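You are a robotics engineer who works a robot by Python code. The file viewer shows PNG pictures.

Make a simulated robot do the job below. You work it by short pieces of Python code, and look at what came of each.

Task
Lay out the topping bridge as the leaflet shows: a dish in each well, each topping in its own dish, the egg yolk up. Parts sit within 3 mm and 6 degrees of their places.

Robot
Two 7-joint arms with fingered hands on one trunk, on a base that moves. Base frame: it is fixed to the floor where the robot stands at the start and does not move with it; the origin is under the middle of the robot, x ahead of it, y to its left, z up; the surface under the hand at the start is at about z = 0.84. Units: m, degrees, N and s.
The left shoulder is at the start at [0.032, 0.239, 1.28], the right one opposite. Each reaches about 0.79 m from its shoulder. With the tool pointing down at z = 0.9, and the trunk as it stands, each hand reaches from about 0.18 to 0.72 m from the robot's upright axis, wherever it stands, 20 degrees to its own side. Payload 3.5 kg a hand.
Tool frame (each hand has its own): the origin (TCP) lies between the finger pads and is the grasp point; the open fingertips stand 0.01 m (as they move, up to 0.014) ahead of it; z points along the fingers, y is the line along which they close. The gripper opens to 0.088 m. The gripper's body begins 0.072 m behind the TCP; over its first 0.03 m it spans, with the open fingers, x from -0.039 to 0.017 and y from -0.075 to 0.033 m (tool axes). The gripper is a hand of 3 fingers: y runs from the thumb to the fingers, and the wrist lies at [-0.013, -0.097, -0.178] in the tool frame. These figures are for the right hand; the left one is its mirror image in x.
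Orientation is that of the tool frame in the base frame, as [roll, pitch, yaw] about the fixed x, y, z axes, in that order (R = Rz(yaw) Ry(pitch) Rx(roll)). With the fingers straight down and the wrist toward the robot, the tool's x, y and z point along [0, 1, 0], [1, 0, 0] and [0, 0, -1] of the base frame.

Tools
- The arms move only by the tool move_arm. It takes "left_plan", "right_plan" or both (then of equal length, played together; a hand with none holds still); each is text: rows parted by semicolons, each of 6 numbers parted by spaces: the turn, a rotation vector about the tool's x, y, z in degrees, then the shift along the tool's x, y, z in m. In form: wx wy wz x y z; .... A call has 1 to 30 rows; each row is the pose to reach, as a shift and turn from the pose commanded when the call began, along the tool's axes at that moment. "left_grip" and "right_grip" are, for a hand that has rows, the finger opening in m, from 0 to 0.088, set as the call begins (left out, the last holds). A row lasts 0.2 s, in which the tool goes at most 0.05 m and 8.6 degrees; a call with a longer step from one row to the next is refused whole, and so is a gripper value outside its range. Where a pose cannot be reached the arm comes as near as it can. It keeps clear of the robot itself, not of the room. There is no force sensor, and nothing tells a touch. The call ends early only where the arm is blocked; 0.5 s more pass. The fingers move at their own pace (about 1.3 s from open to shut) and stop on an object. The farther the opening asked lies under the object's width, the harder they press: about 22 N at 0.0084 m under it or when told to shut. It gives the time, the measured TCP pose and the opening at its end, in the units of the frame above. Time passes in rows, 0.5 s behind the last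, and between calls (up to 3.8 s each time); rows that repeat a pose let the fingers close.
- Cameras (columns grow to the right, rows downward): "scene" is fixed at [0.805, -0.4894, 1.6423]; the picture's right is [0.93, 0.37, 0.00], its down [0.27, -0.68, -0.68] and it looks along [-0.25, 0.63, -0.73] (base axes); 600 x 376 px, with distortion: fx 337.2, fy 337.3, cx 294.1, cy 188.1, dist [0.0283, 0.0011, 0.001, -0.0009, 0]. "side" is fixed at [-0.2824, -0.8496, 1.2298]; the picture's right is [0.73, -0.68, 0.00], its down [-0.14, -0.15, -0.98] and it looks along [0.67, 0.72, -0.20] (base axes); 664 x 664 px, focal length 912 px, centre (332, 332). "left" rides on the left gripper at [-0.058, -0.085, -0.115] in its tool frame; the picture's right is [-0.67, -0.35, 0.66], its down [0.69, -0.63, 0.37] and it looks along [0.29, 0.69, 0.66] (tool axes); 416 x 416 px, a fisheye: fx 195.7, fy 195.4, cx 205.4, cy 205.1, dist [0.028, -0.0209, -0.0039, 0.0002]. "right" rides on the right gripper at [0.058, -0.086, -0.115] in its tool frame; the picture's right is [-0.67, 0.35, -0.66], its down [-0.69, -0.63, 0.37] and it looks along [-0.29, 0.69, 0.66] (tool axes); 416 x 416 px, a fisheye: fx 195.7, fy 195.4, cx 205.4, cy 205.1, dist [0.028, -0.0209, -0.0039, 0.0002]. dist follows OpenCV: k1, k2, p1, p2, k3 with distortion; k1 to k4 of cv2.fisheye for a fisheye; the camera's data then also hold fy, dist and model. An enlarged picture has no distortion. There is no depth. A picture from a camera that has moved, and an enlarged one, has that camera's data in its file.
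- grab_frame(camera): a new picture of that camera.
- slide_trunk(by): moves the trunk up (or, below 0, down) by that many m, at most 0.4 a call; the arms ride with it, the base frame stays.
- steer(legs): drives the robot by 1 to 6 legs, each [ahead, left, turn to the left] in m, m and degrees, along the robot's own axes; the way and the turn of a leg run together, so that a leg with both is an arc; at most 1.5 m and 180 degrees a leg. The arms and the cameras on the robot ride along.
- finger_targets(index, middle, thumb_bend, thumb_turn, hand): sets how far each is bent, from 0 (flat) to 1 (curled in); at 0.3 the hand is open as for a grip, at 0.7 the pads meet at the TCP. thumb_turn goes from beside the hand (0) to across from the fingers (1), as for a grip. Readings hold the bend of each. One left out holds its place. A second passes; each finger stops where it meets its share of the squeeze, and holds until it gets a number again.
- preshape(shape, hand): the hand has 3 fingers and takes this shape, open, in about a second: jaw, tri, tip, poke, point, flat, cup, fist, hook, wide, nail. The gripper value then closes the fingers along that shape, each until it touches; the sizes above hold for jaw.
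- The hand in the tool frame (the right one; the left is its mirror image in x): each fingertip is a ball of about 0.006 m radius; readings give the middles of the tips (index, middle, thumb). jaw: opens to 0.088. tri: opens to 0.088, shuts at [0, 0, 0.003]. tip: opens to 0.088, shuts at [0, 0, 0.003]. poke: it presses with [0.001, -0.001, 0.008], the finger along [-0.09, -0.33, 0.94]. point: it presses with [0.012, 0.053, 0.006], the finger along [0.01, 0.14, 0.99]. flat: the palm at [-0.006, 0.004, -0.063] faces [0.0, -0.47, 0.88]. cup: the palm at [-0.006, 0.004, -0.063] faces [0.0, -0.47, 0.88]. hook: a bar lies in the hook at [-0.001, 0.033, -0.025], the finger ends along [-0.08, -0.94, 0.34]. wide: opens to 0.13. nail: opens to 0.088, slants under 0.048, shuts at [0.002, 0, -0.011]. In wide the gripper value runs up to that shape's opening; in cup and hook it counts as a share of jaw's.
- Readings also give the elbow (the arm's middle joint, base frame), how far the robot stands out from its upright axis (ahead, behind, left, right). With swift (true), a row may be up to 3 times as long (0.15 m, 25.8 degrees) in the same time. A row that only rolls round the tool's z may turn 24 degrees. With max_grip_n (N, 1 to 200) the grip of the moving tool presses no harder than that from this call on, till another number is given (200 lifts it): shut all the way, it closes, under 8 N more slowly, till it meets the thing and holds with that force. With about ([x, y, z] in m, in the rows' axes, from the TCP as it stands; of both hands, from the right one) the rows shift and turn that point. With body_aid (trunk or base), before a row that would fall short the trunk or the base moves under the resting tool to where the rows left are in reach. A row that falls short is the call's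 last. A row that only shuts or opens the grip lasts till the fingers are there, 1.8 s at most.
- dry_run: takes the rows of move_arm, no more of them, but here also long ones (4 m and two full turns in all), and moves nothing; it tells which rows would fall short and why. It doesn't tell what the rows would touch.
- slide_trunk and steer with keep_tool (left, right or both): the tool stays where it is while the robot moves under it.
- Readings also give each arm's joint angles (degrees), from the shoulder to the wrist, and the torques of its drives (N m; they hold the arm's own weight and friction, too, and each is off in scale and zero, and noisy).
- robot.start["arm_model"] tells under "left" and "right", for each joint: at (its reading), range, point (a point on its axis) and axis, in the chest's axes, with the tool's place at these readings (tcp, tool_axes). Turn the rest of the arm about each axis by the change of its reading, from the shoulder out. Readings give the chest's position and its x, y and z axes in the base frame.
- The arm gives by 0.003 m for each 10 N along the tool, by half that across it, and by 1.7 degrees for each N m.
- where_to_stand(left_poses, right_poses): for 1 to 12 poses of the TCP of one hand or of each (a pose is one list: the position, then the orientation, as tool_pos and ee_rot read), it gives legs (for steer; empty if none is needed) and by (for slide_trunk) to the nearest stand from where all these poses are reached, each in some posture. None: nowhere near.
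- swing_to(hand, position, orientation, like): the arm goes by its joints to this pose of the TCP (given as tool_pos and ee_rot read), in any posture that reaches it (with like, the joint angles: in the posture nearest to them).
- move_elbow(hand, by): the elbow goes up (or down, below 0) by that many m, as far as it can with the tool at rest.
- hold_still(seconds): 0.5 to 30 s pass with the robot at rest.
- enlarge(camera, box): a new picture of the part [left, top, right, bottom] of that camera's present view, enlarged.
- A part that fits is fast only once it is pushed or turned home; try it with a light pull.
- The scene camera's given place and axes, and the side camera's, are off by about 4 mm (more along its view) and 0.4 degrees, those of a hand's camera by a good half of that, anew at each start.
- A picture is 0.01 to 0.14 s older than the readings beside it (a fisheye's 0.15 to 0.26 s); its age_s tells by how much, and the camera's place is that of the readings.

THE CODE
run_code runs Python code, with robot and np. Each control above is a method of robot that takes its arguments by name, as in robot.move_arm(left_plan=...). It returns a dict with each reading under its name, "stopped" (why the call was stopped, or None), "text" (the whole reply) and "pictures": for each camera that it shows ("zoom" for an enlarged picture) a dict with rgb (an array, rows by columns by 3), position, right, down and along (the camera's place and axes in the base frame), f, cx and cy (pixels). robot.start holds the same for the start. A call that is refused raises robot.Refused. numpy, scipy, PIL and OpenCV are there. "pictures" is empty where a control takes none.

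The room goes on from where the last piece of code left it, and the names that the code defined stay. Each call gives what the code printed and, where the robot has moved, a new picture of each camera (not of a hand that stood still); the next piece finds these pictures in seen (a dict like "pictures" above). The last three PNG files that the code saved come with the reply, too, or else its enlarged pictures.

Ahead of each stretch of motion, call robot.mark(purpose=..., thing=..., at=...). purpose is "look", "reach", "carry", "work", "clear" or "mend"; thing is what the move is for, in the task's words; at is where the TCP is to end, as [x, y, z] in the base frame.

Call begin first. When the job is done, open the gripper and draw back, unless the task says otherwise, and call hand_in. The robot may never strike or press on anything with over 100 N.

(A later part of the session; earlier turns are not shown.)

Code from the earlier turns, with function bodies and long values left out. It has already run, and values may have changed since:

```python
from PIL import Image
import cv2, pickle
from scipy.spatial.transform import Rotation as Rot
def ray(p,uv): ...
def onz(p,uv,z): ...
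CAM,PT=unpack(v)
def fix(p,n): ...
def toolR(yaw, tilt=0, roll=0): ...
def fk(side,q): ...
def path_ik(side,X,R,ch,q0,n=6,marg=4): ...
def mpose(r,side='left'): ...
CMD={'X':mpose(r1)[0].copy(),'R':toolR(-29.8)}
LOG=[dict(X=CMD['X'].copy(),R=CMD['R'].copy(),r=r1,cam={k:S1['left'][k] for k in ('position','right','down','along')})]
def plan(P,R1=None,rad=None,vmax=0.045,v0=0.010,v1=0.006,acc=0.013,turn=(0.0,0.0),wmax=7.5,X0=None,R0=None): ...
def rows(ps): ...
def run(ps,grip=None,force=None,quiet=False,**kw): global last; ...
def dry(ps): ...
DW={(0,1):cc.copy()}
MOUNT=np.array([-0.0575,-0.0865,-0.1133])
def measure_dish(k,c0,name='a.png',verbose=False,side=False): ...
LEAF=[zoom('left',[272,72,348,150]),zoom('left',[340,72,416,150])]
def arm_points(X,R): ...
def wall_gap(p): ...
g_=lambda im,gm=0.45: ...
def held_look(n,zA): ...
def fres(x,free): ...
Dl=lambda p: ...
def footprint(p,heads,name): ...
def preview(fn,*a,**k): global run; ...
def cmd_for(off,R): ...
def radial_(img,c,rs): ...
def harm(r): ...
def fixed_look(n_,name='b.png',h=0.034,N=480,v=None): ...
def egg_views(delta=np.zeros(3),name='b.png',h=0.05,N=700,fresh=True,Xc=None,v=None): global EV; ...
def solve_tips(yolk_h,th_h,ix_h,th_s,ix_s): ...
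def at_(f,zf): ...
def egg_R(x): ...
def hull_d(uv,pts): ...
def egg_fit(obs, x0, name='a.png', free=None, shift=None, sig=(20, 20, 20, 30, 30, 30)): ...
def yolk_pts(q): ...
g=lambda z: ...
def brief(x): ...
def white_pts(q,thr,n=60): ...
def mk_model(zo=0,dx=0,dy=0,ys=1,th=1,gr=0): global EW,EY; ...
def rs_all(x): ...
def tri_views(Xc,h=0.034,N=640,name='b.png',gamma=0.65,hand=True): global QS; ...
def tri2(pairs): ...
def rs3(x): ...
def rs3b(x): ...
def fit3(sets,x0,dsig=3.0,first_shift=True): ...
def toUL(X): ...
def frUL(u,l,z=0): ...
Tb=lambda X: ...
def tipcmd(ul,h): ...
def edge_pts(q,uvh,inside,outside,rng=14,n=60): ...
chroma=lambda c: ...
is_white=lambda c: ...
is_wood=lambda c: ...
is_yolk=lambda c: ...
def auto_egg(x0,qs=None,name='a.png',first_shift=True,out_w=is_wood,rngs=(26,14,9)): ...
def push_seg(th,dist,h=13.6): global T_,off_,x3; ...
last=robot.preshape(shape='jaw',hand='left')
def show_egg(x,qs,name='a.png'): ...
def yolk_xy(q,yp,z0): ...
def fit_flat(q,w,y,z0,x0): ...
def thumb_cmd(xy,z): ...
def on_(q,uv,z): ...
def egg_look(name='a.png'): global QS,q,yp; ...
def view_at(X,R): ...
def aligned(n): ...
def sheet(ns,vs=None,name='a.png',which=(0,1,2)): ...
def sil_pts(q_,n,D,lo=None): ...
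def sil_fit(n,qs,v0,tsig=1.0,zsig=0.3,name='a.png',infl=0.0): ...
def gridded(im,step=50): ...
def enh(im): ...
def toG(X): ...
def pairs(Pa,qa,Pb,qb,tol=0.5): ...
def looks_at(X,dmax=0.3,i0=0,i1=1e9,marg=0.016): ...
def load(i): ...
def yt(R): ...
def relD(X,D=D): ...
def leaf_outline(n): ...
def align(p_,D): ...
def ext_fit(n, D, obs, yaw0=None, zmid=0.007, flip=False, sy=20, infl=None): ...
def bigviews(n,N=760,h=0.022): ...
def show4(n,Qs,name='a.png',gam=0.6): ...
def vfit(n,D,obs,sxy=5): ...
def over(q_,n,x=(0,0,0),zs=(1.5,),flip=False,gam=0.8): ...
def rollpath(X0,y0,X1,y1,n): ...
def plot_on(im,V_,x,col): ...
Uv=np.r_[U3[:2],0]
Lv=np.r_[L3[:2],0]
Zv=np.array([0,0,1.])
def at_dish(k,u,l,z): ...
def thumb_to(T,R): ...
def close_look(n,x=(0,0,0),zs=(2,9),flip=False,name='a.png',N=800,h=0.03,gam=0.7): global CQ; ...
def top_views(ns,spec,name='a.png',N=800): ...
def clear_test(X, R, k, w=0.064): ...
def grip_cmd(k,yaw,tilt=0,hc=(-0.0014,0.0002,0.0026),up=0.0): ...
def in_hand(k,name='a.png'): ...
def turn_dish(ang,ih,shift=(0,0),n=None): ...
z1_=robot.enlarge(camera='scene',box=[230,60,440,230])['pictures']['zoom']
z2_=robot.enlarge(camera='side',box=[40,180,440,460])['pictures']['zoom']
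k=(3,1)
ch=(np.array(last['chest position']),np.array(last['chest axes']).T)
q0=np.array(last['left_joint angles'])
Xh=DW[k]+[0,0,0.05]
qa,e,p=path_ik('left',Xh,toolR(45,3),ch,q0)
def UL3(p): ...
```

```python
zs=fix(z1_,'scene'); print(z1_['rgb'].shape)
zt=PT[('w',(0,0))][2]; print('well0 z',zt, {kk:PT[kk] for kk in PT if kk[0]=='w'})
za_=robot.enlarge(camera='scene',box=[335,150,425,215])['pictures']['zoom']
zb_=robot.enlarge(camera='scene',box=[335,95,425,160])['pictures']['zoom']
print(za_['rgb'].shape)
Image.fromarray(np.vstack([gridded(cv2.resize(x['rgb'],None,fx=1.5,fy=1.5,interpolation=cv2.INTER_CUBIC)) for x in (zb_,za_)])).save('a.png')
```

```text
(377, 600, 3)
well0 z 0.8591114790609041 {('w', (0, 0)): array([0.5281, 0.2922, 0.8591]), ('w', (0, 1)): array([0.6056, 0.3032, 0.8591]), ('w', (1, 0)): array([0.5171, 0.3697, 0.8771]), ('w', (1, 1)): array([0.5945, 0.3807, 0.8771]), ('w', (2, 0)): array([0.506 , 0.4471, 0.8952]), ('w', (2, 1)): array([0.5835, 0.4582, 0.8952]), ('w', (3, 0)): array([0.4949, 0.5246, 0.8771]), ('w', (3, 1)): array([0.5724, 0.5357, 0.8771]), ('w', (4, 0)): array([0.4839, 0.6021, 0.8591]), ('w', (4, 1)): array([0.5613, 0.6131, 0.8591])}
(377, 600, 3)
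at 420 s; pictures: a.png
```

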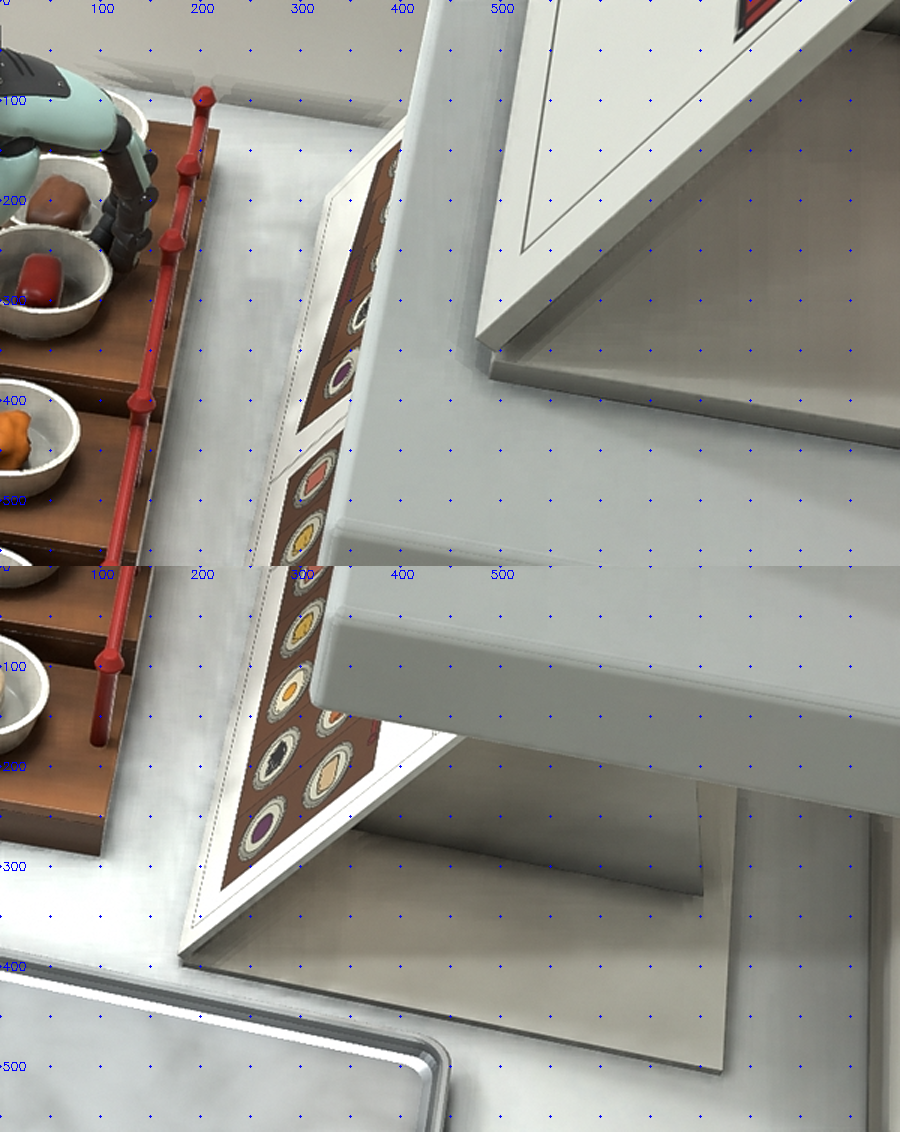

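```python
A_=fix(za_,'scene'); B_=fix(zb_,'scene')
c0=onz(A_,np.array([178,388])/1.5,0.845)[0]; c1=onz(B_,np.array([326,198])/1.5,0.845)[0]
ed=(c1-c0)/np.linalg.norm(c1-c0); nn=np.array([ed[1],-ed[0],0])
print(c0,c1,UL3(c0),UL3(c1),np.degrees(np.arctan2(nn[1],nn[0])))
def onpl(p,uv,P0,n):
    d=ray(p,uv)[0]; return p['position']+d*((P0-p['position'])@n)/(d@n)
t0=onpl(A_,np.array([445,170])/1.5,c0,ed); t1=onpl(B_,np.array([400,122])/1.5,c1,ed)
for a,b in ((c0,t0),(c1,t1)): print('lean',np.degrees(np.arctan2((b-a)@nn,(b-a)[2])),b)
lean=np.arctan2((t0-c0)@nn,(t0-c0)[2]); NL=-nn*np.cos(lean)+Zv*np.sin(lean)
def leafgap(p): return round(float((p-c0)@NL),3)
k=(3,1)
for yaw in (120,135,141,150):
    R_=toolR(yaw,3); X=DW[k]-[0,0,0.0034]
    q,e,p=arm_points(X,R_)
    print(yaw,'cam',leafgap(X+R_@MOUNT),'wrist',leafgap(p[5]),leafgap(p[6]),'elbow',p[3].round(2),q.round())
for tilt in (3,5,7):
  for yaw in (-28,-30,-32,-34,139,141,143,145):
    R_=toolR(yaw,tilt); Xg=DW[k]+np.array([0.0005,0.0003,0.001])-R_@np.array([0.0013,0,-0.0044+0*tilt])*[1,1,0]+[0,0,-0.0044]
    print(tilt,yaw,clear_test(Xg,R_,k,0.058),clear_test(Xg,R_,k,0.050))
```

```text
[0.7114 0.2302 0.845 ] [0.6685 0.6463 0.845 ] [ 0.095 -0.321  0.845] [0.111 0.097 0.845] 5.8911728030899155
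lean 29.07274999612501 [0.7825 0.2376 0.9735]
lean 29.26410791837966 [0.6937 0.6489 0.8902]
120 cam 0.091 wrist 0.173 0.166 elbow [0.38 0.28 0.98] [   1.   32.   78.   82.   17. -134.  123.]
135 cam 0.08 wrist 0.151 0.15 elbow [0.42 0.27 1.  ] [   8.   37.   84.   72.   11. -139.  135.]
141 cam 0.077 wrist 0.143 0.145 elbow [0.43 0.27 1.01] [  10.   39.   86.   68.    8. -141.  140.]
150 cam 0.075 wrist 0.133 0.137 elbow [0.45 0.27 1.03] [  14.   43.   90.   61.    5. -143.  148.]
3 -28 {'rail': 1.3, 'post': 11.3, 'dishes': 14.8, 'steps': 3.4} {'rail': 3.5, 'post': 10.8, 'dishes': 16.2, 'steps': 3.8}
3 -30 {'rail': 2.0, 'post': 12.9, 'dishes': 14.9, 'steps': 2.6} {'rail': 4.0, 'post': 12.4, 'dishes': 15.5, 'steps': 3.8}
3 -32 {'rail': 2.7, 'post': 14.6, 'dishes': 13.7, 'steps': 1.8} {'rail': 4.5, 'post': 14.0, 'dishes': 14.5, 'steps': 3.8}
3 -34 {'rail': 3.3, 'post': 16.2, 'dishes': 12.6, 'steps': 1.0} {'rail': 5.1, 'post': 15.5, 'dishes': 13.5, 'steps': 3.3}
3 139 {'rail': 15.4, 'post': 27.1, 'dishes': 16.4, 'steps': 2.6} {'rail': 16.5, 'post': 27.0, 'dishes': 16.9, 'steps': 3.8}
3 141 {'rail': 14.4, 'post': 25.9, 'dishes': 15.0, 'steps': 3.4} {'rail': 15.6, 'post': 25.8, 'dishes': 15.6, 'steps': 3.8}
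3 143 {'rail': 13.4, 'post': 24.6, 'dishes': 13.6, 'steps': 3.7} {'rail': 14.7, 'post': 24.5, 'dishes': 14.4, 'steps': 3.8}
3 145 {'rail': 12.5, 'post': 23.4, 'dishes': 12.3, 'steps': 3.7} {'rail': 13.8, 'post': 23.3, 'dishes': 13.2, 'steps': 3.8}
5 -28 {'rail': 1.5, 'post': 11.2, 'dishes': 14.6, 'steps': 2.4} {'rail': 3.7, 'post': 10.8, 'dishes': 16.0, 'steps': 2.8}
5 -30 {'rail': 2.2, 'post': 12.8, 'dishes': 14.9, 'steps': 2.4} {'rail': 4.4, 'post': 12.3, 'dishes': 15.6, 'steps': 2.8}
5 -32 {'rail': 2.9, 'post': 14.4, 'dishes': 13.8, 'steps': 1.8} {'rail': 5.0, 'post': 13.9, 'dishes': 14.6, 'steps': 2.8}
5 -34 {'rail': 3.7, 'post': 16.0, 'dishes': 12.7, 'steps': 1.0} {'rail': 5.8, 'post': 15.4, 'dishes': 13.7, 'steps': 2.8}
5 139 {'rail': 15.7, 'post': 27.1, 'dishes': 16.6, 'steps': 2.0} {'rail': 16.7, 'post': 27.0, 'dishes': 17.3, 'steps': 2.8}
5 141 {'rail': 14.7, 'post': 25.9, 'dishes': 15.5, 'steps': 2.4} {'rail': 15.8, 'post': 25.9, 'dishes': 16.1, 'steps': 2.8}
5 143 {'rail': 13.7, 'post': 24.6, 'dishes': 14.1, 'steps': 2.4} {'rail': 14.9, 'post': 24.6, 'dishes': 14.9, 'steps': 2.8}
5 145 {'rail': 12.8, 'post': 23.4, 'dishes': 12.9, 'steps': 2.4} {'rail': 14.0, 'post': 23.4, 'dishes': 13.7, 'steps': 2.8}
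7 -28 {'rail': 2.0, 'post': 11.2, 'dishes': 14.5, 'steps': 1.2} {'rail': 4.2, 'post': 10.9, 'dishes': 15.5, 'steps': 1.7}
7 -30 {'rail': 2.6, 'post': 12.8, 'dishes': 15.0, 'steps': 1.2} {'rail': 4.8, 'post': 12.4, 'dishes': 15.7, 'steps': 1.7}
7 -32 {'rail': 3.3, 'post': 14.3, 'dishes': 13.8, 'steps': 1.2} {'rail': 5.4, 'post': 13.9, 'dishes': 14.7, 'steps': 1.7}
7 -34 {'rail': 4.1, 'post': 15.9, 'dishes': 12.8, 'steps': 1.1} {'rail': 6.1, 'post': 15.4, 'dishes': 13.8, 'steps': 1.7}
7 139 {'rail': 16.1, 'post': 27.0, 'dishes': 16.5, 'steps': 1.2} {'rail': 17.1, 'post': 27.0, 'dishes': 17.3, 'steps': 1.7}
7 141 {'rail': 15.1, 'post': 25.9, 'dishes': 16.1, 'steps': 1.2} {'rail': 16.1, 'post': 25.9, 'dishes': 16.6, 'steps': 1.7}
7 143 {'rail': 14.2, 'post': 24.6, 'dishes': 14.8, 'steps': 1.2} {'rail': 15.2, 'post': 24.6, 'dishes': 15.5, 'steps': 1.7}
7 145 {'rail': 13.2, 'post': 23.4, 'dishes': 13.6, 'steps': 1.2} {'rail': 14.4, 'post': 23.4, 'dishes': 14.3, 'steps': 1.7}
at 420 s; pictures: none, as the robot has not moved
```

```python
k=(3,1); RB=toolR(142,3)
GB=DW[k]+np.array([0,0,-0.0034])-np.r_[(RB@np.array([0.0013,0,0]))[:2],0]
H=GB+[0,0,0.019]; X=CMD['X']
ps=plan([np.r_[X[:2],0.953],np.r_[H[:2],0.953],H],RB,rad=[(0.016,0.03),(0.028,0.022)],turn=(0.024,0.012),v0=0.006,v1=0.003,acc=0.009)
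for X_,R_ in ps:
    q,e,p=arm_points(X_,R_); yw=np.degrees(np.arctan2(R_[1,1],R_[0,1]))
    c=clear_test(X_,R_,(9,9),0.061); print(X_.round(3),round(yw),c,p[3].round(2))
print(dry(ps))
```

```text
[0.584 0.458 0.92 ] 52 {'rail': 10.3, 'post': 14.0, 'dishes': 1.2, 'steps': 12.2} [0.24 0.34 0.99]
[0.584 0.458 0.937] 53 {'rail': 15.5, 'post': 16.7, 'dishes': 11.7, 'steps': 29.2} [0.25 0.35 0.99]
[0.583 0.463 0.947] 60 {'rail': 25.1, 'post': 26.7, 'dishes': 20.2, 'steps': 39.5} [0.27 0.34 0.99]
[0.582 0.471 0.951] 67 {'rail': 31.9, 'post': 38.4, 'dishes': 23.6, 'steps': 43.3} [0.28 0.33 0.98]
[0.581 0.479 0.953] 74 {'rail': 37.1, 'post': 39.8, 'dishes': 25.0, 'steps': 44.7} [0.3  0.32 0.98]
[0.58  0.486 0.953] 81 {'rail': 41.7, 'post': 38.4, 'dishes': 25.4, 'steps': 45.1} [0.32 0.31 0.97]
[0.579 0.493 0.953] 89 {'rail': 46.1, 'post': 39.2, 'dishes': 25.4, 'steps': 45.1} [0.34 0.3  0.97]
[0.578 0.5   0.953] 96 {'rail': 46.3, 'post': 40.6, 'dishes': 25.4, 'steps': 45.1} [0.35 0.29 0.97]
[0.577 0.507 0.953] 103 {'rail': 42.9, 'post': 37.5, 'dishes': 25.4, 'steps': 45.1} [0.37 0.29 0.98]
[0.576 0.514 0.953] 110 {'rail': 39.6, 'post': 35.9, 'dishes': 25.1, 'steps': 44.8} [0.39 0.28 0.98]
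[0.575 0.521 0.951] 117 {'rail': 36.2, 'post': 36.4, 'dishes': 23.7, 'steps': 43.4} [0.4  0.28 0.99]
[0.574 0.528 0.948] 124 {'rail': 32.1, 'post': 38.7, 'dishes': 22.1, 'steps': 40.1} [0.42 0.28 1.  ]
[0.573 0.533 0.941] 132 {'rail': 26.3, 'post': 35.2, 'dishes': 20.9, 'steps': 33.8} [0.43 0.28 1.01]
[0.573 0.535 0.931] 139 {'rail': 19.0, 'post': 26.4, 'dishes': 19.5, 'steps': 24.4} [0.44 0.27 1.01]
[0.573 0.535 0.919] 142 {'rail': 14.9, 'post': 23.8, 'dishes': 10.8, 'steps': 13.6} [0.44 0.27 1.02]
[0.573 0.535 0.912] 142 {'rail': 13.9, 'post': 24.0, 'dishes': 5.6, 'steps': 8.6} [0.44 0.27 1.02]
every row is in reach
at 420 s; pictures: scene, side
```

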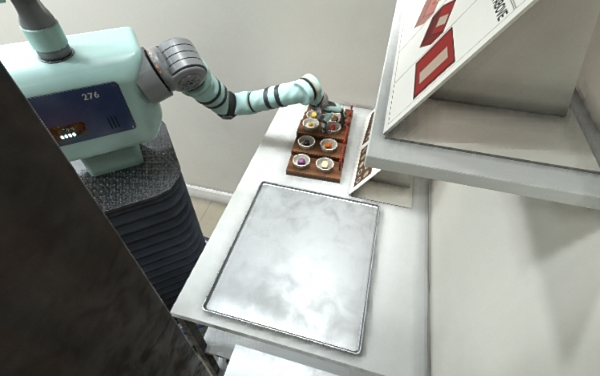

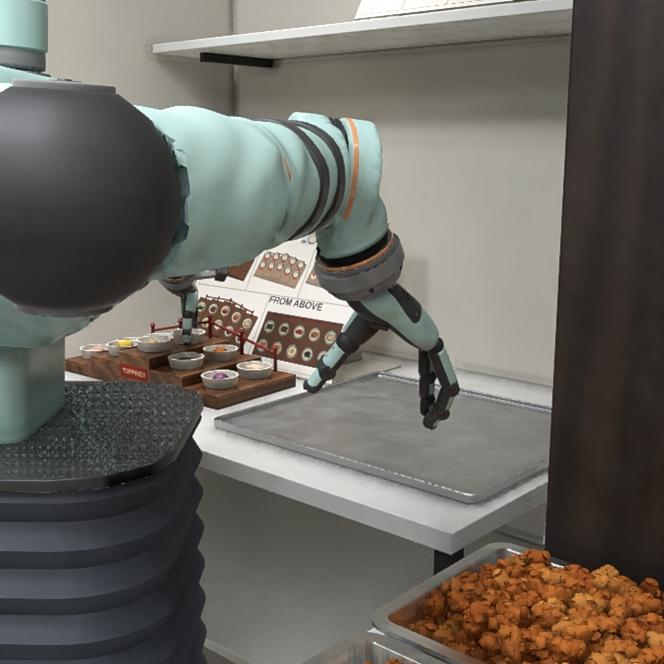

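```python
robot.mark(purpose='mend',thing="the brown topping's dish, to give it a half turn so the topping lies as drawn",at=GB.tolist())
r=run(ps)
cl,ih,V=in_hand(k)
```

```text
t 424.0 rows 16 cmd [0.573  0.5353 0.9124] err mm [-0.4 -1.5  2.1] deg [-0.19  0.4  -0.  ] w 0.0614 q [12.4, 40.6, 88.2, 69.6, 6.6, -144.0, 139.2] elbow [0.4456, 0.2691, 1.0172]
 pnp n 6 [4.6 4.2 1.4] [-0.05 -0.01  0.08] maxres 1.3 hand-cmd [5.8 1.3 4.9] sd [0.41 0.5  0.39]
 dish moved (U,L,z) [ 0.1  0.  -0.1] tilt [0.1 0.1] [165] 0.05 in tool [ 5.8  2.7 20.8] off grip centre [ 3.6  2.  21.6]
at 424 s; pictures: scene, left, side, a.png
```

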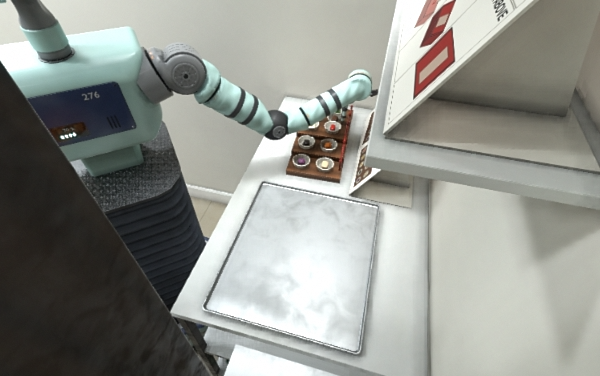

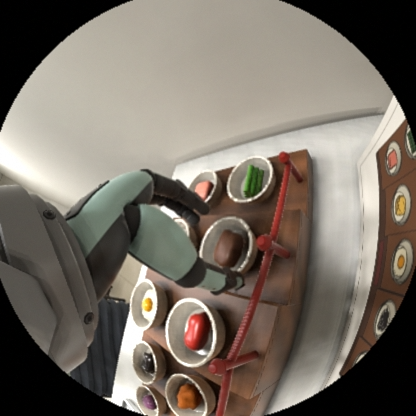

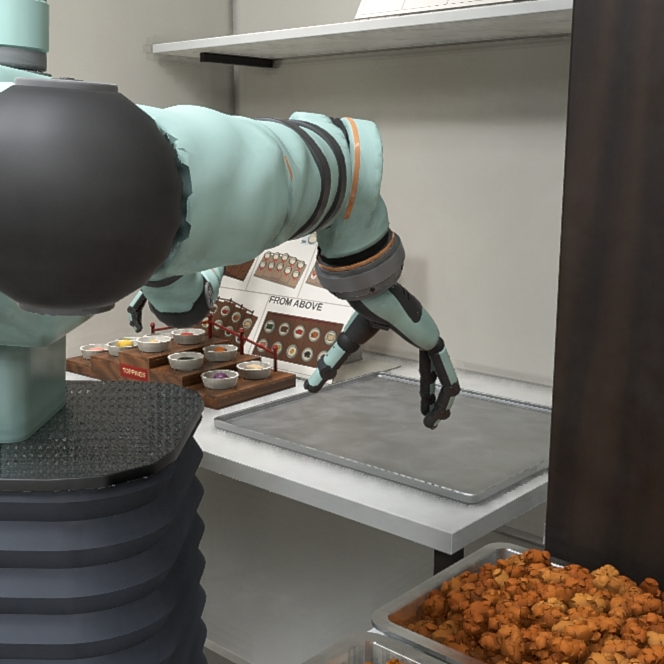

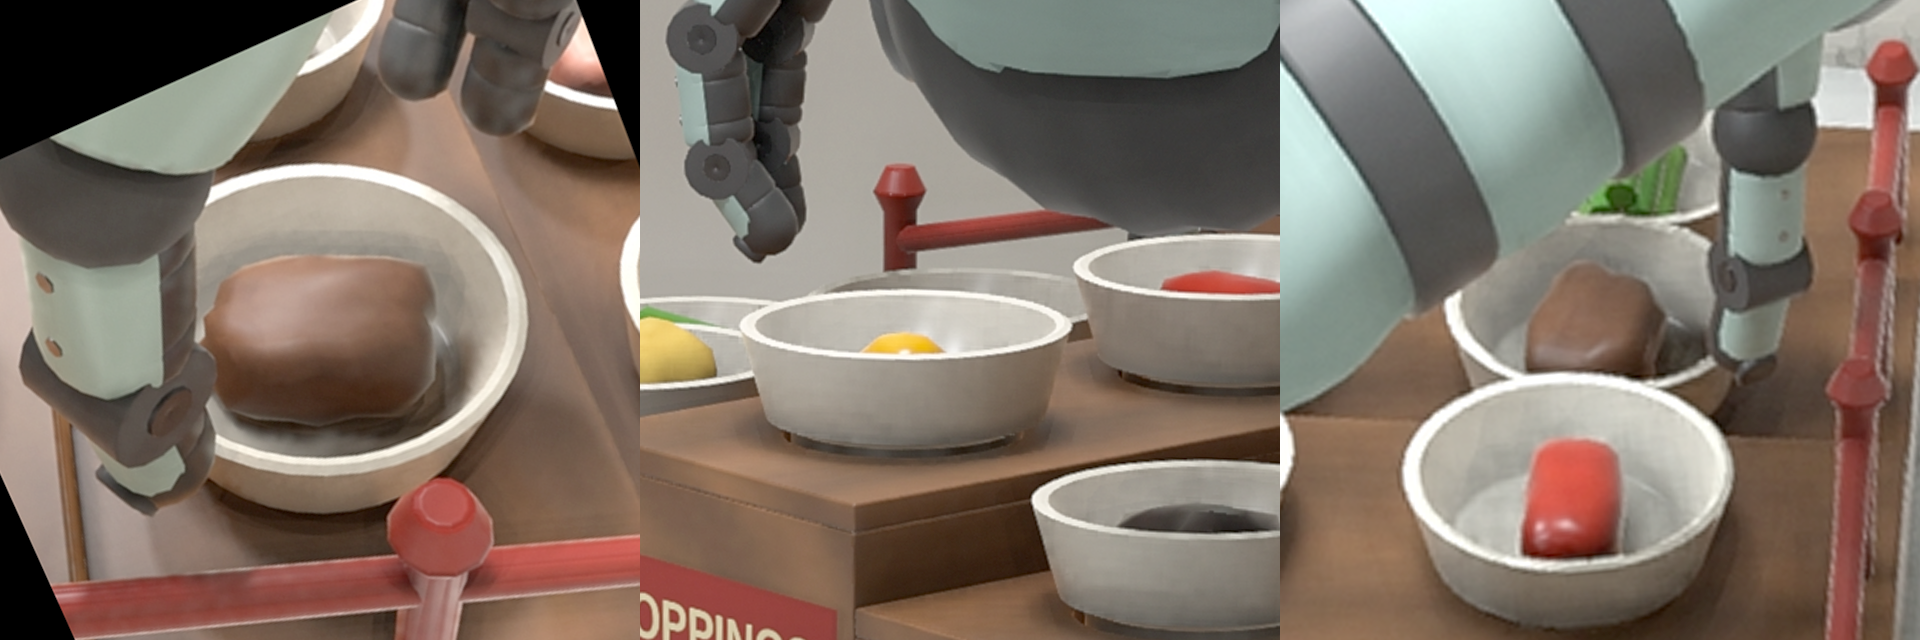

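```python
Vh0=V
TVB=top_views(['red','brown'],{'red':((0.5,1.0,0),6,False),'brown':((0,0,-7.5),4,True)},N=700)
```

```text
pnp n 7 [4.5 4.3 1.4] [-0.04 -0.03  0.08] maxres 1.1 hand-cmd [5.7 1.4 4.9] sd [0.38 0.44 0.38]
  align [ 0.1 -0.1 -0. ] [240] 0.041
red az 33.0 el 42.0
  align [-0.1 -0.1  0.1] [165] 0.039
brown az -5.0 el 48.0
at 424 s; pictures: a.png
```

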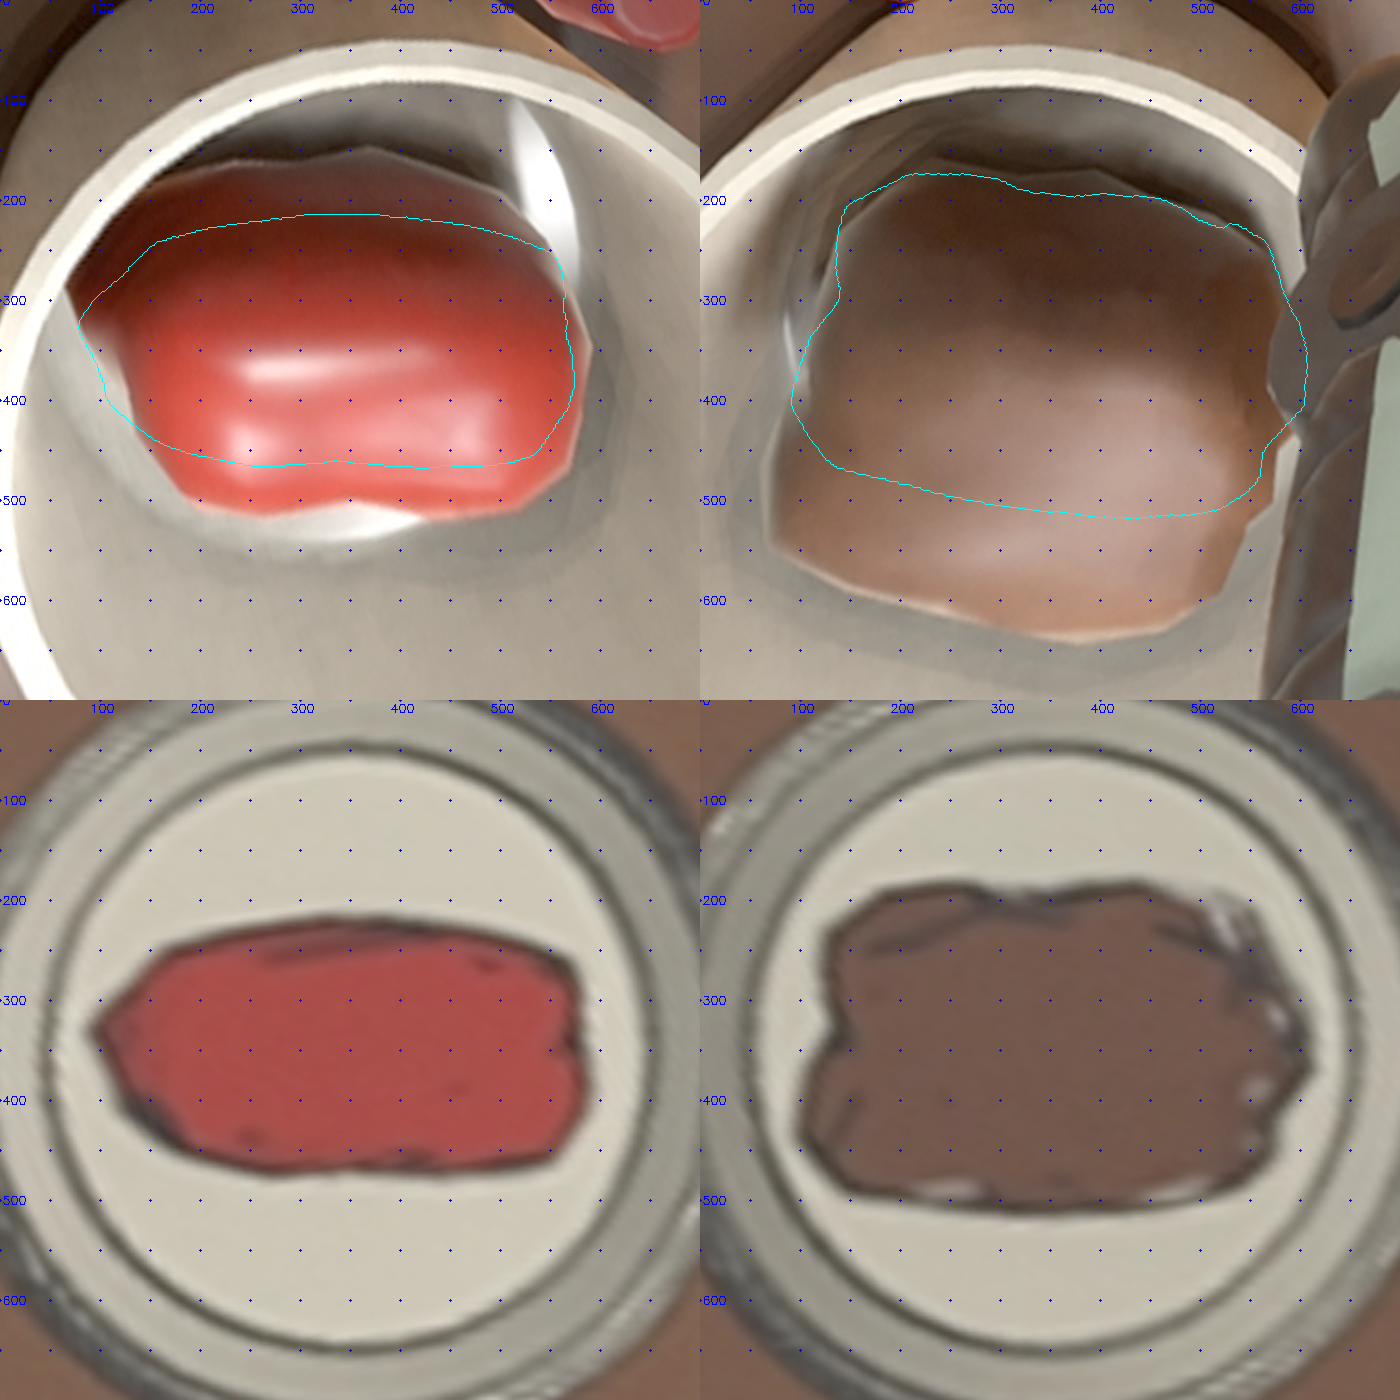

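```python
def ih_true(cl,V):
    Xm,Rm=mpose(last); return Rm.T@(cl-V['position'])+MOUNT
it=ih_true(cl,Vh0); print((it*1e3).round(1))
d=CMD['R']@(it-np.array([0.0022,0.0007,0.0]))
X0=CMD['X'].copy(); R0=CMD['R'].copy(); print((d*1e3).round(1), X0+d)
ps=[(X0+d*[0.8,0.8,0.2],R0),(X0+d*[1,1,0.55],R0),(X0+d*[1,1,0.85],R0),(X0+d,R0)]
robot.mark(purpose='mend',thing="the brown topping's dish, to give it a half turn so the topping lies as drawn",at=(X0+d).tolist())
r=run(ps)
cl,ih,V=in_hand(k); print((ih_true(cl,V)*1e3).round(1))
```

```text
[ 4.9  2.2 21.6]
[ -3.7  -0.6 -21.5] [0.5693 0.5347 0.891 ]
t 425.8 rows 4 cmd [0.5693 0.5347 0.891 ] err mm [-0.8 -2.8  2. ] deg [-0.11  0.34 -0.  ] w 0.0614 q [11.0, 38.6, 87.8, 69.0, 6.4, -140.8, 139.3] elbow [0.4354, 0.264, 1.0069]
 pnp n 4 [ 5.   5.5 -0.8] [-0.07 -0.    0.03] maxres 0.6 hand-cmd [4.  1.2 1.4] sd [0.38 0.49 0.41]
 dish moved (U,L,z) [-0.   0.1  0. ] tilt [-0.1 -0.2] [147] 0.042 in tool [ 1.9  0.1 -4.5] off grip centre [-0.3 -0.6 -3.7]
[ 1.4 -0.3 -3.9]
at 426 s; pictures: scene, left, side, a.png
```

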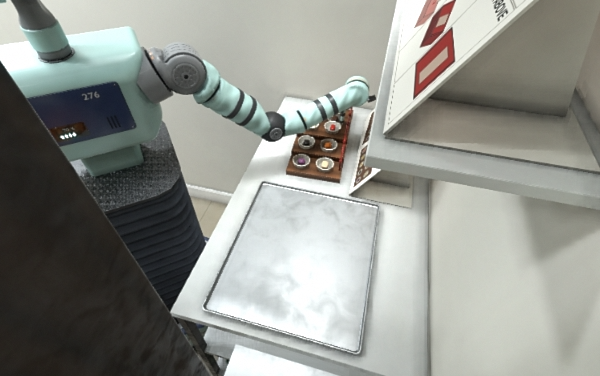

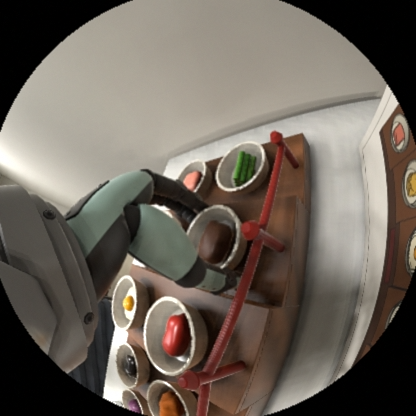

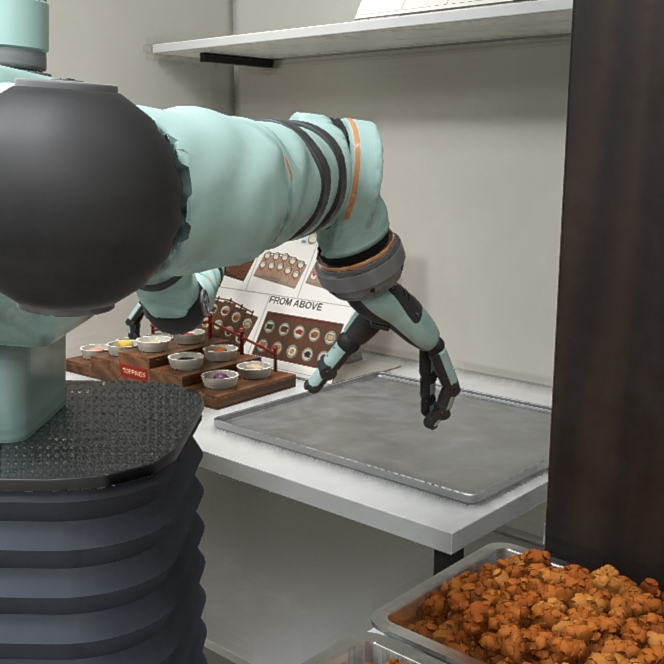

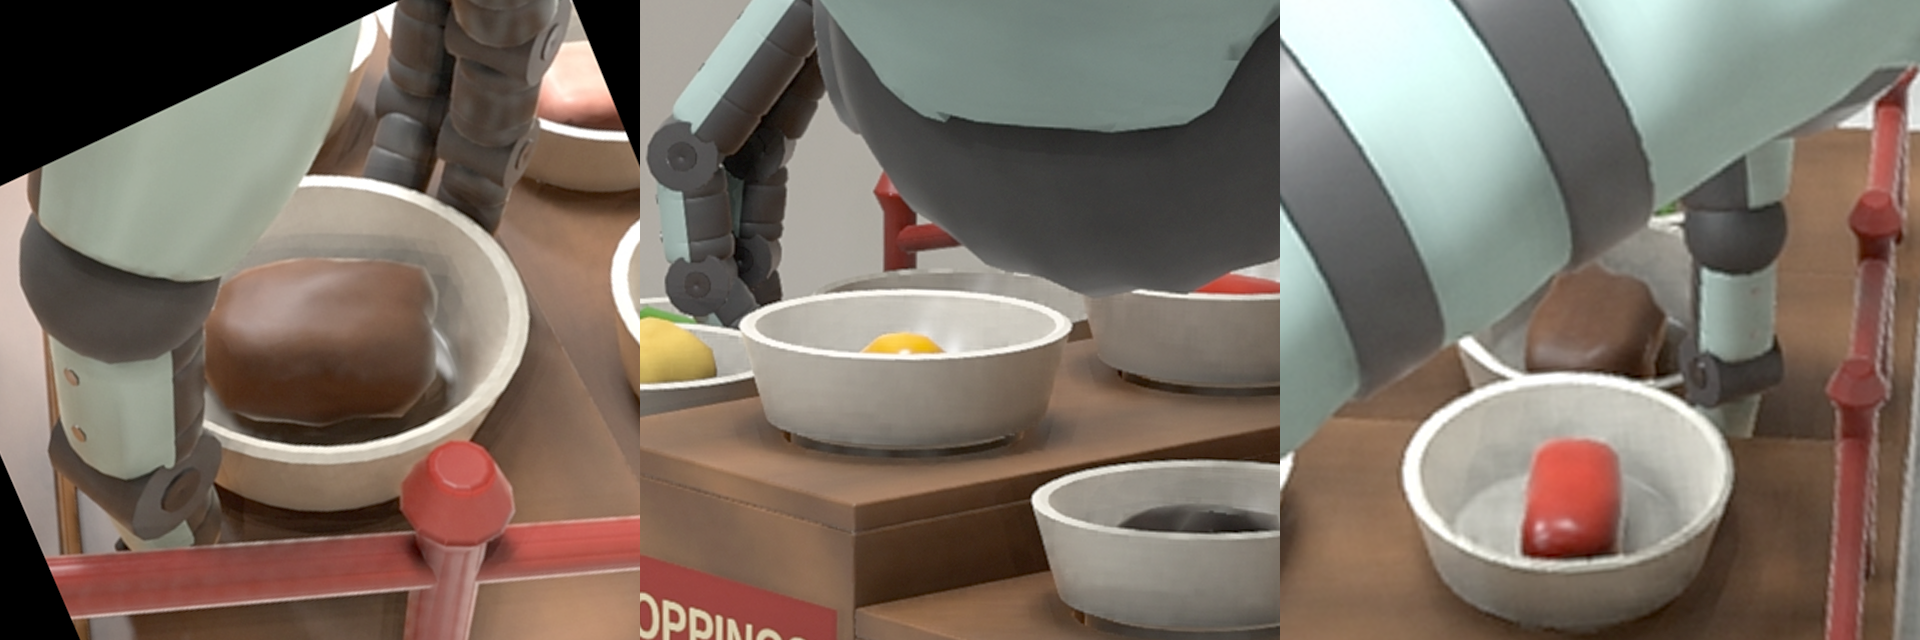

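```python
X1=CMD['X']+CMD['R']@np.array([-0.0005,-0.0007,0.0])+np.array([0,0,0.001])
r=run([(X1,CMD['R'].copy())]*3,grip=0.046,force=3)
cl,ih,V=in_hand(k); print((ih_true(cl,V)*1e3).round(1), r['left_fingertips'])
```

```text
t 426.9 rows 3 cmd [0.5702 0.5347 0.8919] err mm [-2.4 -2.7  2. ] deg [-0.11  0.34 -0.1 ] w 0.0499 q [11.1, 38.5, 87.8, 69.0, 6.4, -140.9, 139.3] elbow [0.4366, 0.2663, 1.0098]
 pnp n 5 [ 3.5  4.  -0.6] [-0.01  0.03  0.07] maxres 0.7 hand-cmd [2.9 0.5 1.7] sd [0.36 0.45 0.41]
 dish moved (U,L,z) [-1.   1.4  0.1] tilt [-0.1 -0.1] [144] 0.044 in tool [ 1.   1.9 -3.2] off grip centre [-1.2  1.2 -2.4]
[ 0.6  1.4 -2.6] [[-0.0045, 0.0305, 0.0024], [0.0084, 0.0297, 0.0031], [-0.0003, -0.0306, 0.0027]]
at 427 s; pictures: scene, left, side, a.png
```

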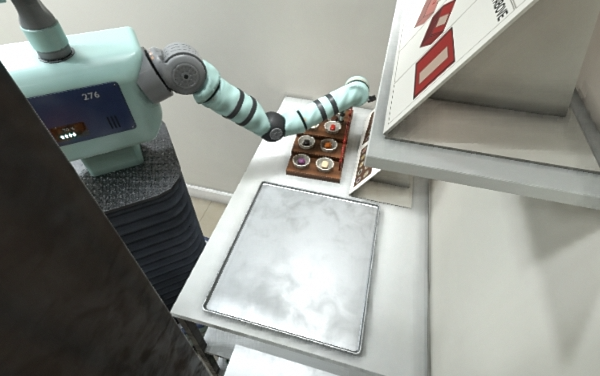

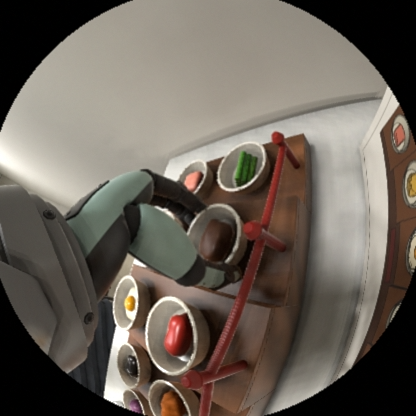

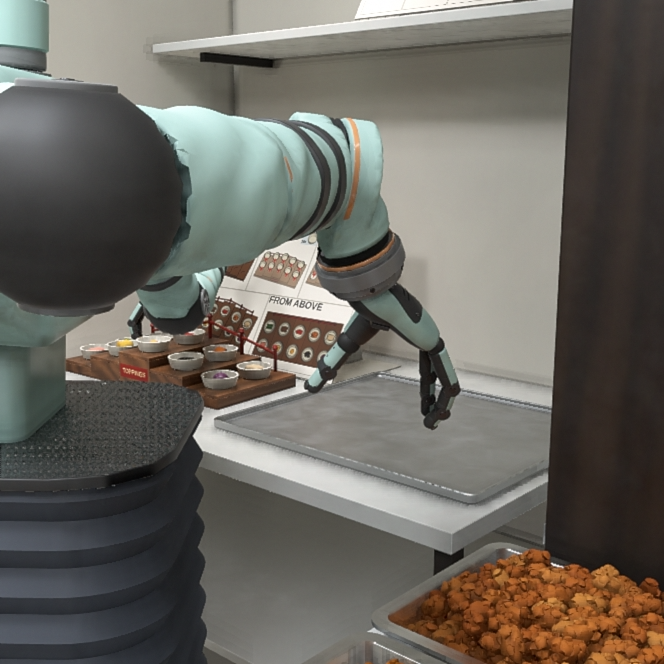

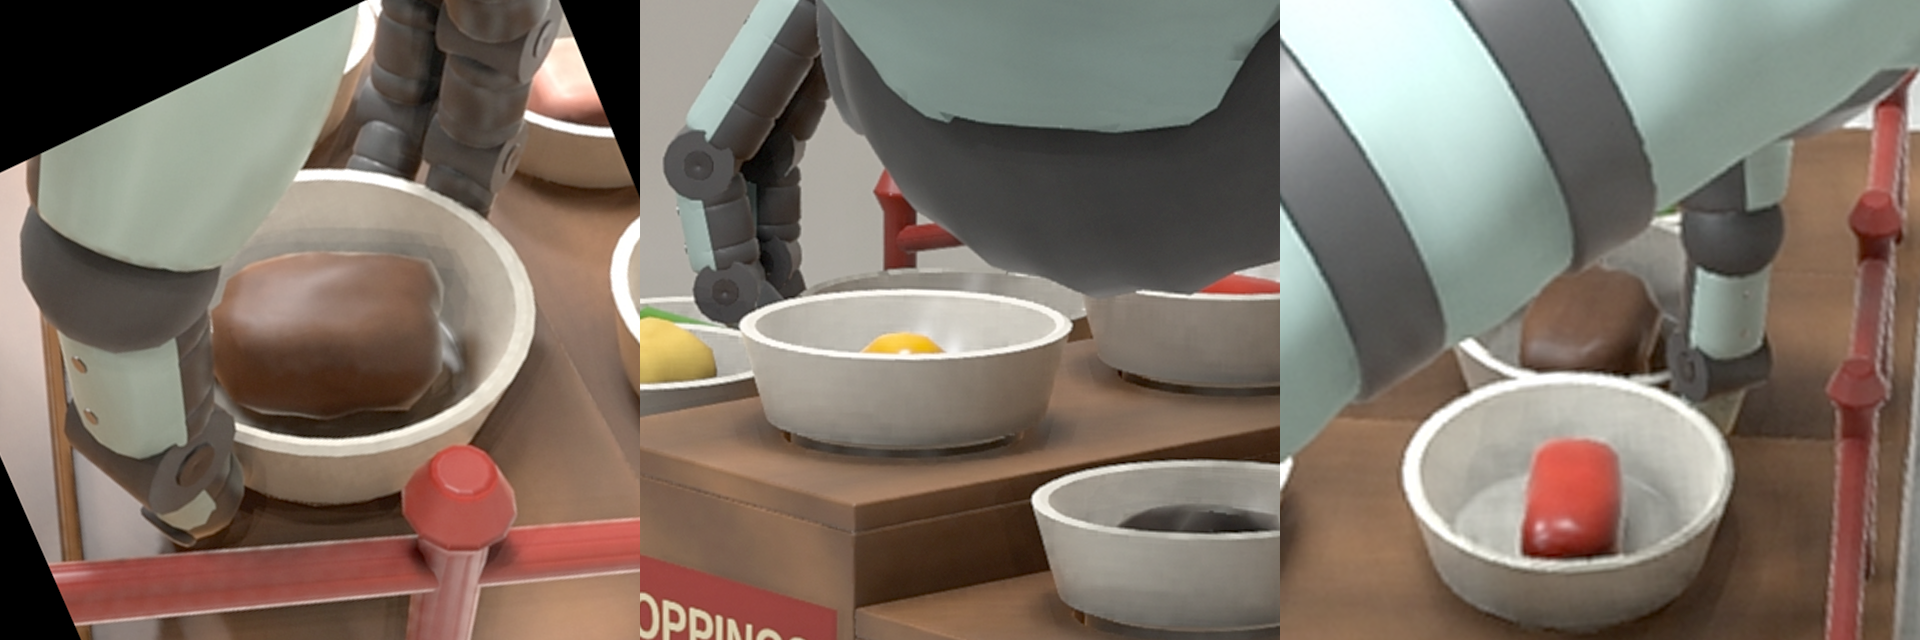

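```python
X0,R0=CMD['X'].copy(),CMD['R'].copy(); piv=np.array([0.0010,0.0,0.0]); c0_=X0+R0@piv
ANG=-172.5
lift=[0.003,0.010,0.020,0.029,0.035,0.039]+[0.040]*17+[0.038,0.034,0.028,0.022,0.018]
dyaw=[0,0,0.5,3.5,7]+[8.0]*19+[6,3,0.5,0]
dyaw=np.array(dyaw)*abs(ANG)/sum(dyaw); cy=-np.cumsum(dyaw); print(len(lift),len(dyaw),dyaw.max())
endc=np.r_[(PT[('w',k)]+[0.0003,-0.0005,0])[:2]-np.array([0.0005,-0.002]),c0_[2]]
ps=[]
for i_,(l_,a_) in enumerate(zip(lift,cy)):
    f_=a_/ANG; R_=Rot.from_euler('z',a_,degrees=True).as_matrix()@R0
    c_=c0_+(endc-c0_)*f_+[0.0006*(1-f_),0,l_]+np.sin(np.pi*f_)*(-0.006*Uv+0.003*Lv)
    ps.append((c_-R_@piv,R_))
ch=(np.array(last['chest position']),np.array(last['chest axes']).T); q=np.array(last['left_joint angles'])
for X_,R_ in ps:
    q,e,p=path_ik('left',X_,R_,ch,q,n=2); yw=np.degrees(np.arctan2(R_[1,1],R_[0,1]))
    print(X_.round(3),round(yw,1),clear_test(X_+[0.002,0,0.002],R_,k,0.050),p[3].round(2),min(wall_gap(p)),round(float((X_+R_@MOUNT)[1]),3))
print(dry(ps))
```

```text
28 28 8.0
[0.571 0.535 0.895] 142.0 {'rail': 15.1, 'post': 25.4, 'dishes': 15.2, 'steps': 5.4} [0.44 0.27 1.01] 0.233 0.523
[0.571 0.535 0.902] 142.0 {'rail': 14.9, 'post': 24.5, 'dishes': 18.2, 'steps': 7.2} [0.44 0.27 1.01] 0.233 0.523
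[0.571 0.535 0.912] 141.5 {'rail': 17.4, 'post': 24.8, 'dishes': 19.3, 'steps': 12.0} [0.44 0.27 1.01] 0.233 0.522
[0.57  0.535 0.921] 138.0 {'rail': 21.3, 'post': 26.8, 'dishes': 19.1, 'steps': 18.6} [0.44 0.27 1.01] 0.236 0.516
[0.57  0.535 0.927] 131.0 {'rail': 26.0, 'post': 31.2, 'dishes': 17.7, 'steps': 23.3} [0.42 0.27 1.  ] 0.239 0.503
[0.569 0.536 0.931] 123.0 {'rail': 31.2, 'post': 36.4, 'dishes': 17.2, 'steps': 26.7} [0.41 0.28 0.99] 0.242 0.489
[0.568 0.536 0.932] 115.0 {'rail': 35.8, 'post': 41.1, 'dishes': 16.5, 'steps': 27.4} [0.39 0.29 0.98] 0.244 0.476
[0.568 0.536 0.932] 107.0 {'rail': 40.4, 'post': 45.5, 'dishes': 16.1, 'steps': 27.3} [0.37 0.3  0.98] 0.244 0.465
[0.567 0.536 0.932] 99.0 {'rail': 45.1, 'post': 47.7, 'dishes': 16.3, 'steps': 27.4} [0.34 0.31 0.98] 0.243 0.454
[0.567 0.537 0.932] 91.0 {'rail': 44.5, 'post': 44.1, 'dishes': 16.9, 'steps': 27.4} [0.32 0.32 0.98] 0.24 0.445
[0.566 0.537 0.932] 83.0 {'rail': 41.3, 'post': 40.4, 'dishes': 18.2, 'steps': 27.7} [0.3  0.33 0.98] 0.236 0.438
[0.566 0.537 0.932] 75.0 {'rail': 38.3, 'post': 36.5, 'dishes': 20.4, 'steps': 28.1} [0.28 0.34 0.99] 0.231 0.433
[0.566 0.537 0.932] 67.0 {'rail': 35.4, 'post': 32.5, 'dishes': 23.2, 'steps': 28.7} [0.26 0.35 1.  ] 0.225 0.43
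[0.566 0.537 0.932] 59.0 {'rail': 32.7, 'post': 28.5, 'dishes': 26.5, 'steps': 29.6} [0.25 0.36 1.  ] 0.218 0.428
[0.566 0.537 0.932] 51.0 {'rail': 30.3, 'post': 24.7, 'dishes': 30.2, 'steps': 30.9} [0.23 0.37 1.01] 0.21 0.429
[0.566 0.537 0.932] 43.0 {'rail': 28.2, 'post': 21.3, 'dishes': 30.7, 'steps': 32.5} [0.22 0.37 1.02] 0.201 0.432
[0.566 0.537 0.932] 35.0 {'rail': 26.4, 'post': 18.4, 'dishes': 29.3, 'steps': 34.5} [0.22 0.38 1.03] 0.192 0.437
[0.566 0.537 0.932] 27.0 {'rail': 24.9, 'post': 16.3, 'dishes': 28.5, 'steps': 36.9} [0.21 0.39 1.04] 0.182 0.444
[0.567 0.537 0.932] 19.0 {'rail': 23.7, 'post': 15.3, 'dishes': 28.2, 'steps': 39.7} [0.21 0.39 1.04] 0.172 0.453
[0.568 0.537 0.932] 11.0 {'rail': 22.9, 'post': 15.5, 'dishes': 28.4, 'steps': 42.7} [0.21 0.4  1.05] 0.162 0.463
[0.568 0.537 0.932] 3.0 {'rail': 22.6, 'post': 14.5, 'dishes': 28.7, 'steps': 40.1} [0.22 0.4  1.06] 0.149 0.474
[0.569 0.537 0.932] -5.0 {'rail': 22.1, 'post': 13.0, 'dishes': 29.5, 'steps': 37.5} [0.22 0.41 1.06] 0.135 0.487
[0.57  0.537 0.932] -13.0 {'rail': 21.0, 'post': 12.8, 'dishes': 30.9, 'steps': 35.2} [0.23 0.41 1.07] 0.121 0.501
[0.571 0.536 0.93 ] -21.0 {'rail': 18.9, 'post': 12.8, 'dishes': 29.3, 'steps': 31.6} [0.25 0.42 1.07] 0.109 0.516
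[0.571 0.536 0.926] -27.0 {'rail': 16.4, 'post': 13.1, 'dishes': 25.2, 'steps': 26.9} [0.26 0.42 1.08] 0.1 0.527
[0.572 0.536 0.92 ] -30.0 {'rail': 13.1, 'post': 12.6, 'dishes': 22.5, 'steps': 21.2} [0.27 0.42 1.08] 0.096 0.533
[0.572 0.536 0.914] -30.5 {'rail': 9.1, 'post': 10.3, 'dishes': 20.5, 'steps': 16.2} [0.27 0.42 1.07] 0.096 0.534
[0.572 0.536 0.91 ] -30.5 {'rail': 6.5, 'post': 9.4, 'dishes': 19.3, 'steps': 13.3} [0.27 0.41 1.07] 0.096 0.534
every row is in reach
at 427 s; pictures: scene, side
```

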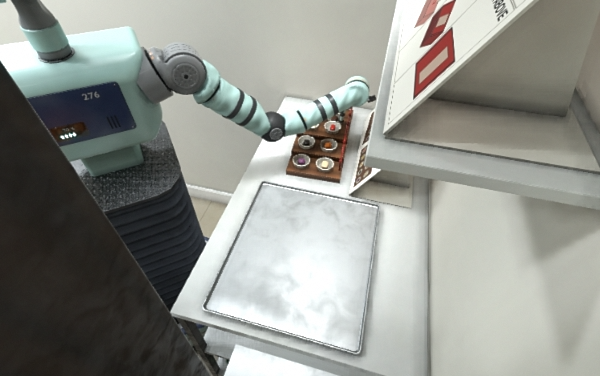

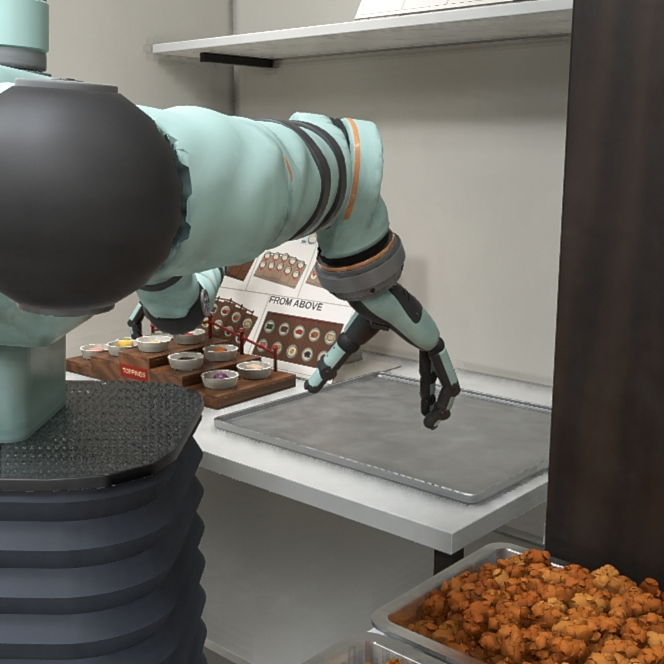

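```python
gs=[]
for L_ in LOG:
    r_=L_['r']
    try:
        x_,rr,pts,ax=fk('left',np.array(r_['left_joint angles'])); cR=np.array(r_['chest axes']).T; p=pts@cR.T+np.array(r_['chest position']); gs.append((min(wall_gap(p)),r_['time_s'],round(float(np.degrees(np.arctan2(L_['R'][1,1],L_['R'][0,1]))))))
    except Exception as ex: pass
print(sorted(gs)[:6])
```

```text
[(0.075, 196.0, -83), (0.077, 197.9, -86), (0.078, 199.4, -86), (0.083, 145.8, 8), (0.084, 144.7, 8), (0.087, 143.8, 10)]
at 427 s; pictures: none, as the robot has not moved
```

```python
ps=[(X_-0.0015*Uv*min(1,max(0,(i_-18)/6)),R_) for i_,(X_,R_) in enumerate(ps)]
robot.mark(purpose='mend',thing="the brown topping's dish, half turn and back into its well",at=(ps[-1][0]-[0,0,0.018]).tolist())
Vg=V; ihg=ih_true(cl,V); Rg_=mpose(last)[1]
r=run(ps)
IH=np.array([0.001,0.0015,-0.003])
cc,t,e,ih=measure_dish(k,PT[('w',k)]+[0,0,0.038],side=True)
```

```text
t 433.4 rows 28 cmd [0.5702 0.5361 0.9099] err mm [-1.6 -2.1  1.9] deg [0.15 0.26 0.2 ] w 0.0491 q [-38.3, 39.3, 74.2, 67.1, 115.3, -95.5, -38.4] elbow [0.2652, 0.4162, 1.075]
 pnp n 5 [-2.   1.2  1.1] [-0.02  0.01  0.06] maxres 0.5 hand-cmd [-1.7 -0.2  4. ] sd [0.34 0.38 0.26]
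 left [-3.3  0.1 15. ] [0.  0.7] [138] 0.055
  scene [-2.2 -1.7 15. ] [0.4 0.2] [133] 0.125
  side [-5.4 -4.7 15. ] [-0.1  0.7] [149] 0.088
 pnp n 5 [-1.9  1.2  1. ] [-0.01 -0.04  0.05] maxres 2.2 hand-cmd [-1.6 -0.2  3.9] sd [0.18 0.19 0.19]
FOOT [-2.5  0.  14. ] tilt [0.  0.7] in tool [ 0.5  1.3 -1. ]
at 433 s; pictures: scene, left, side, a.png
```

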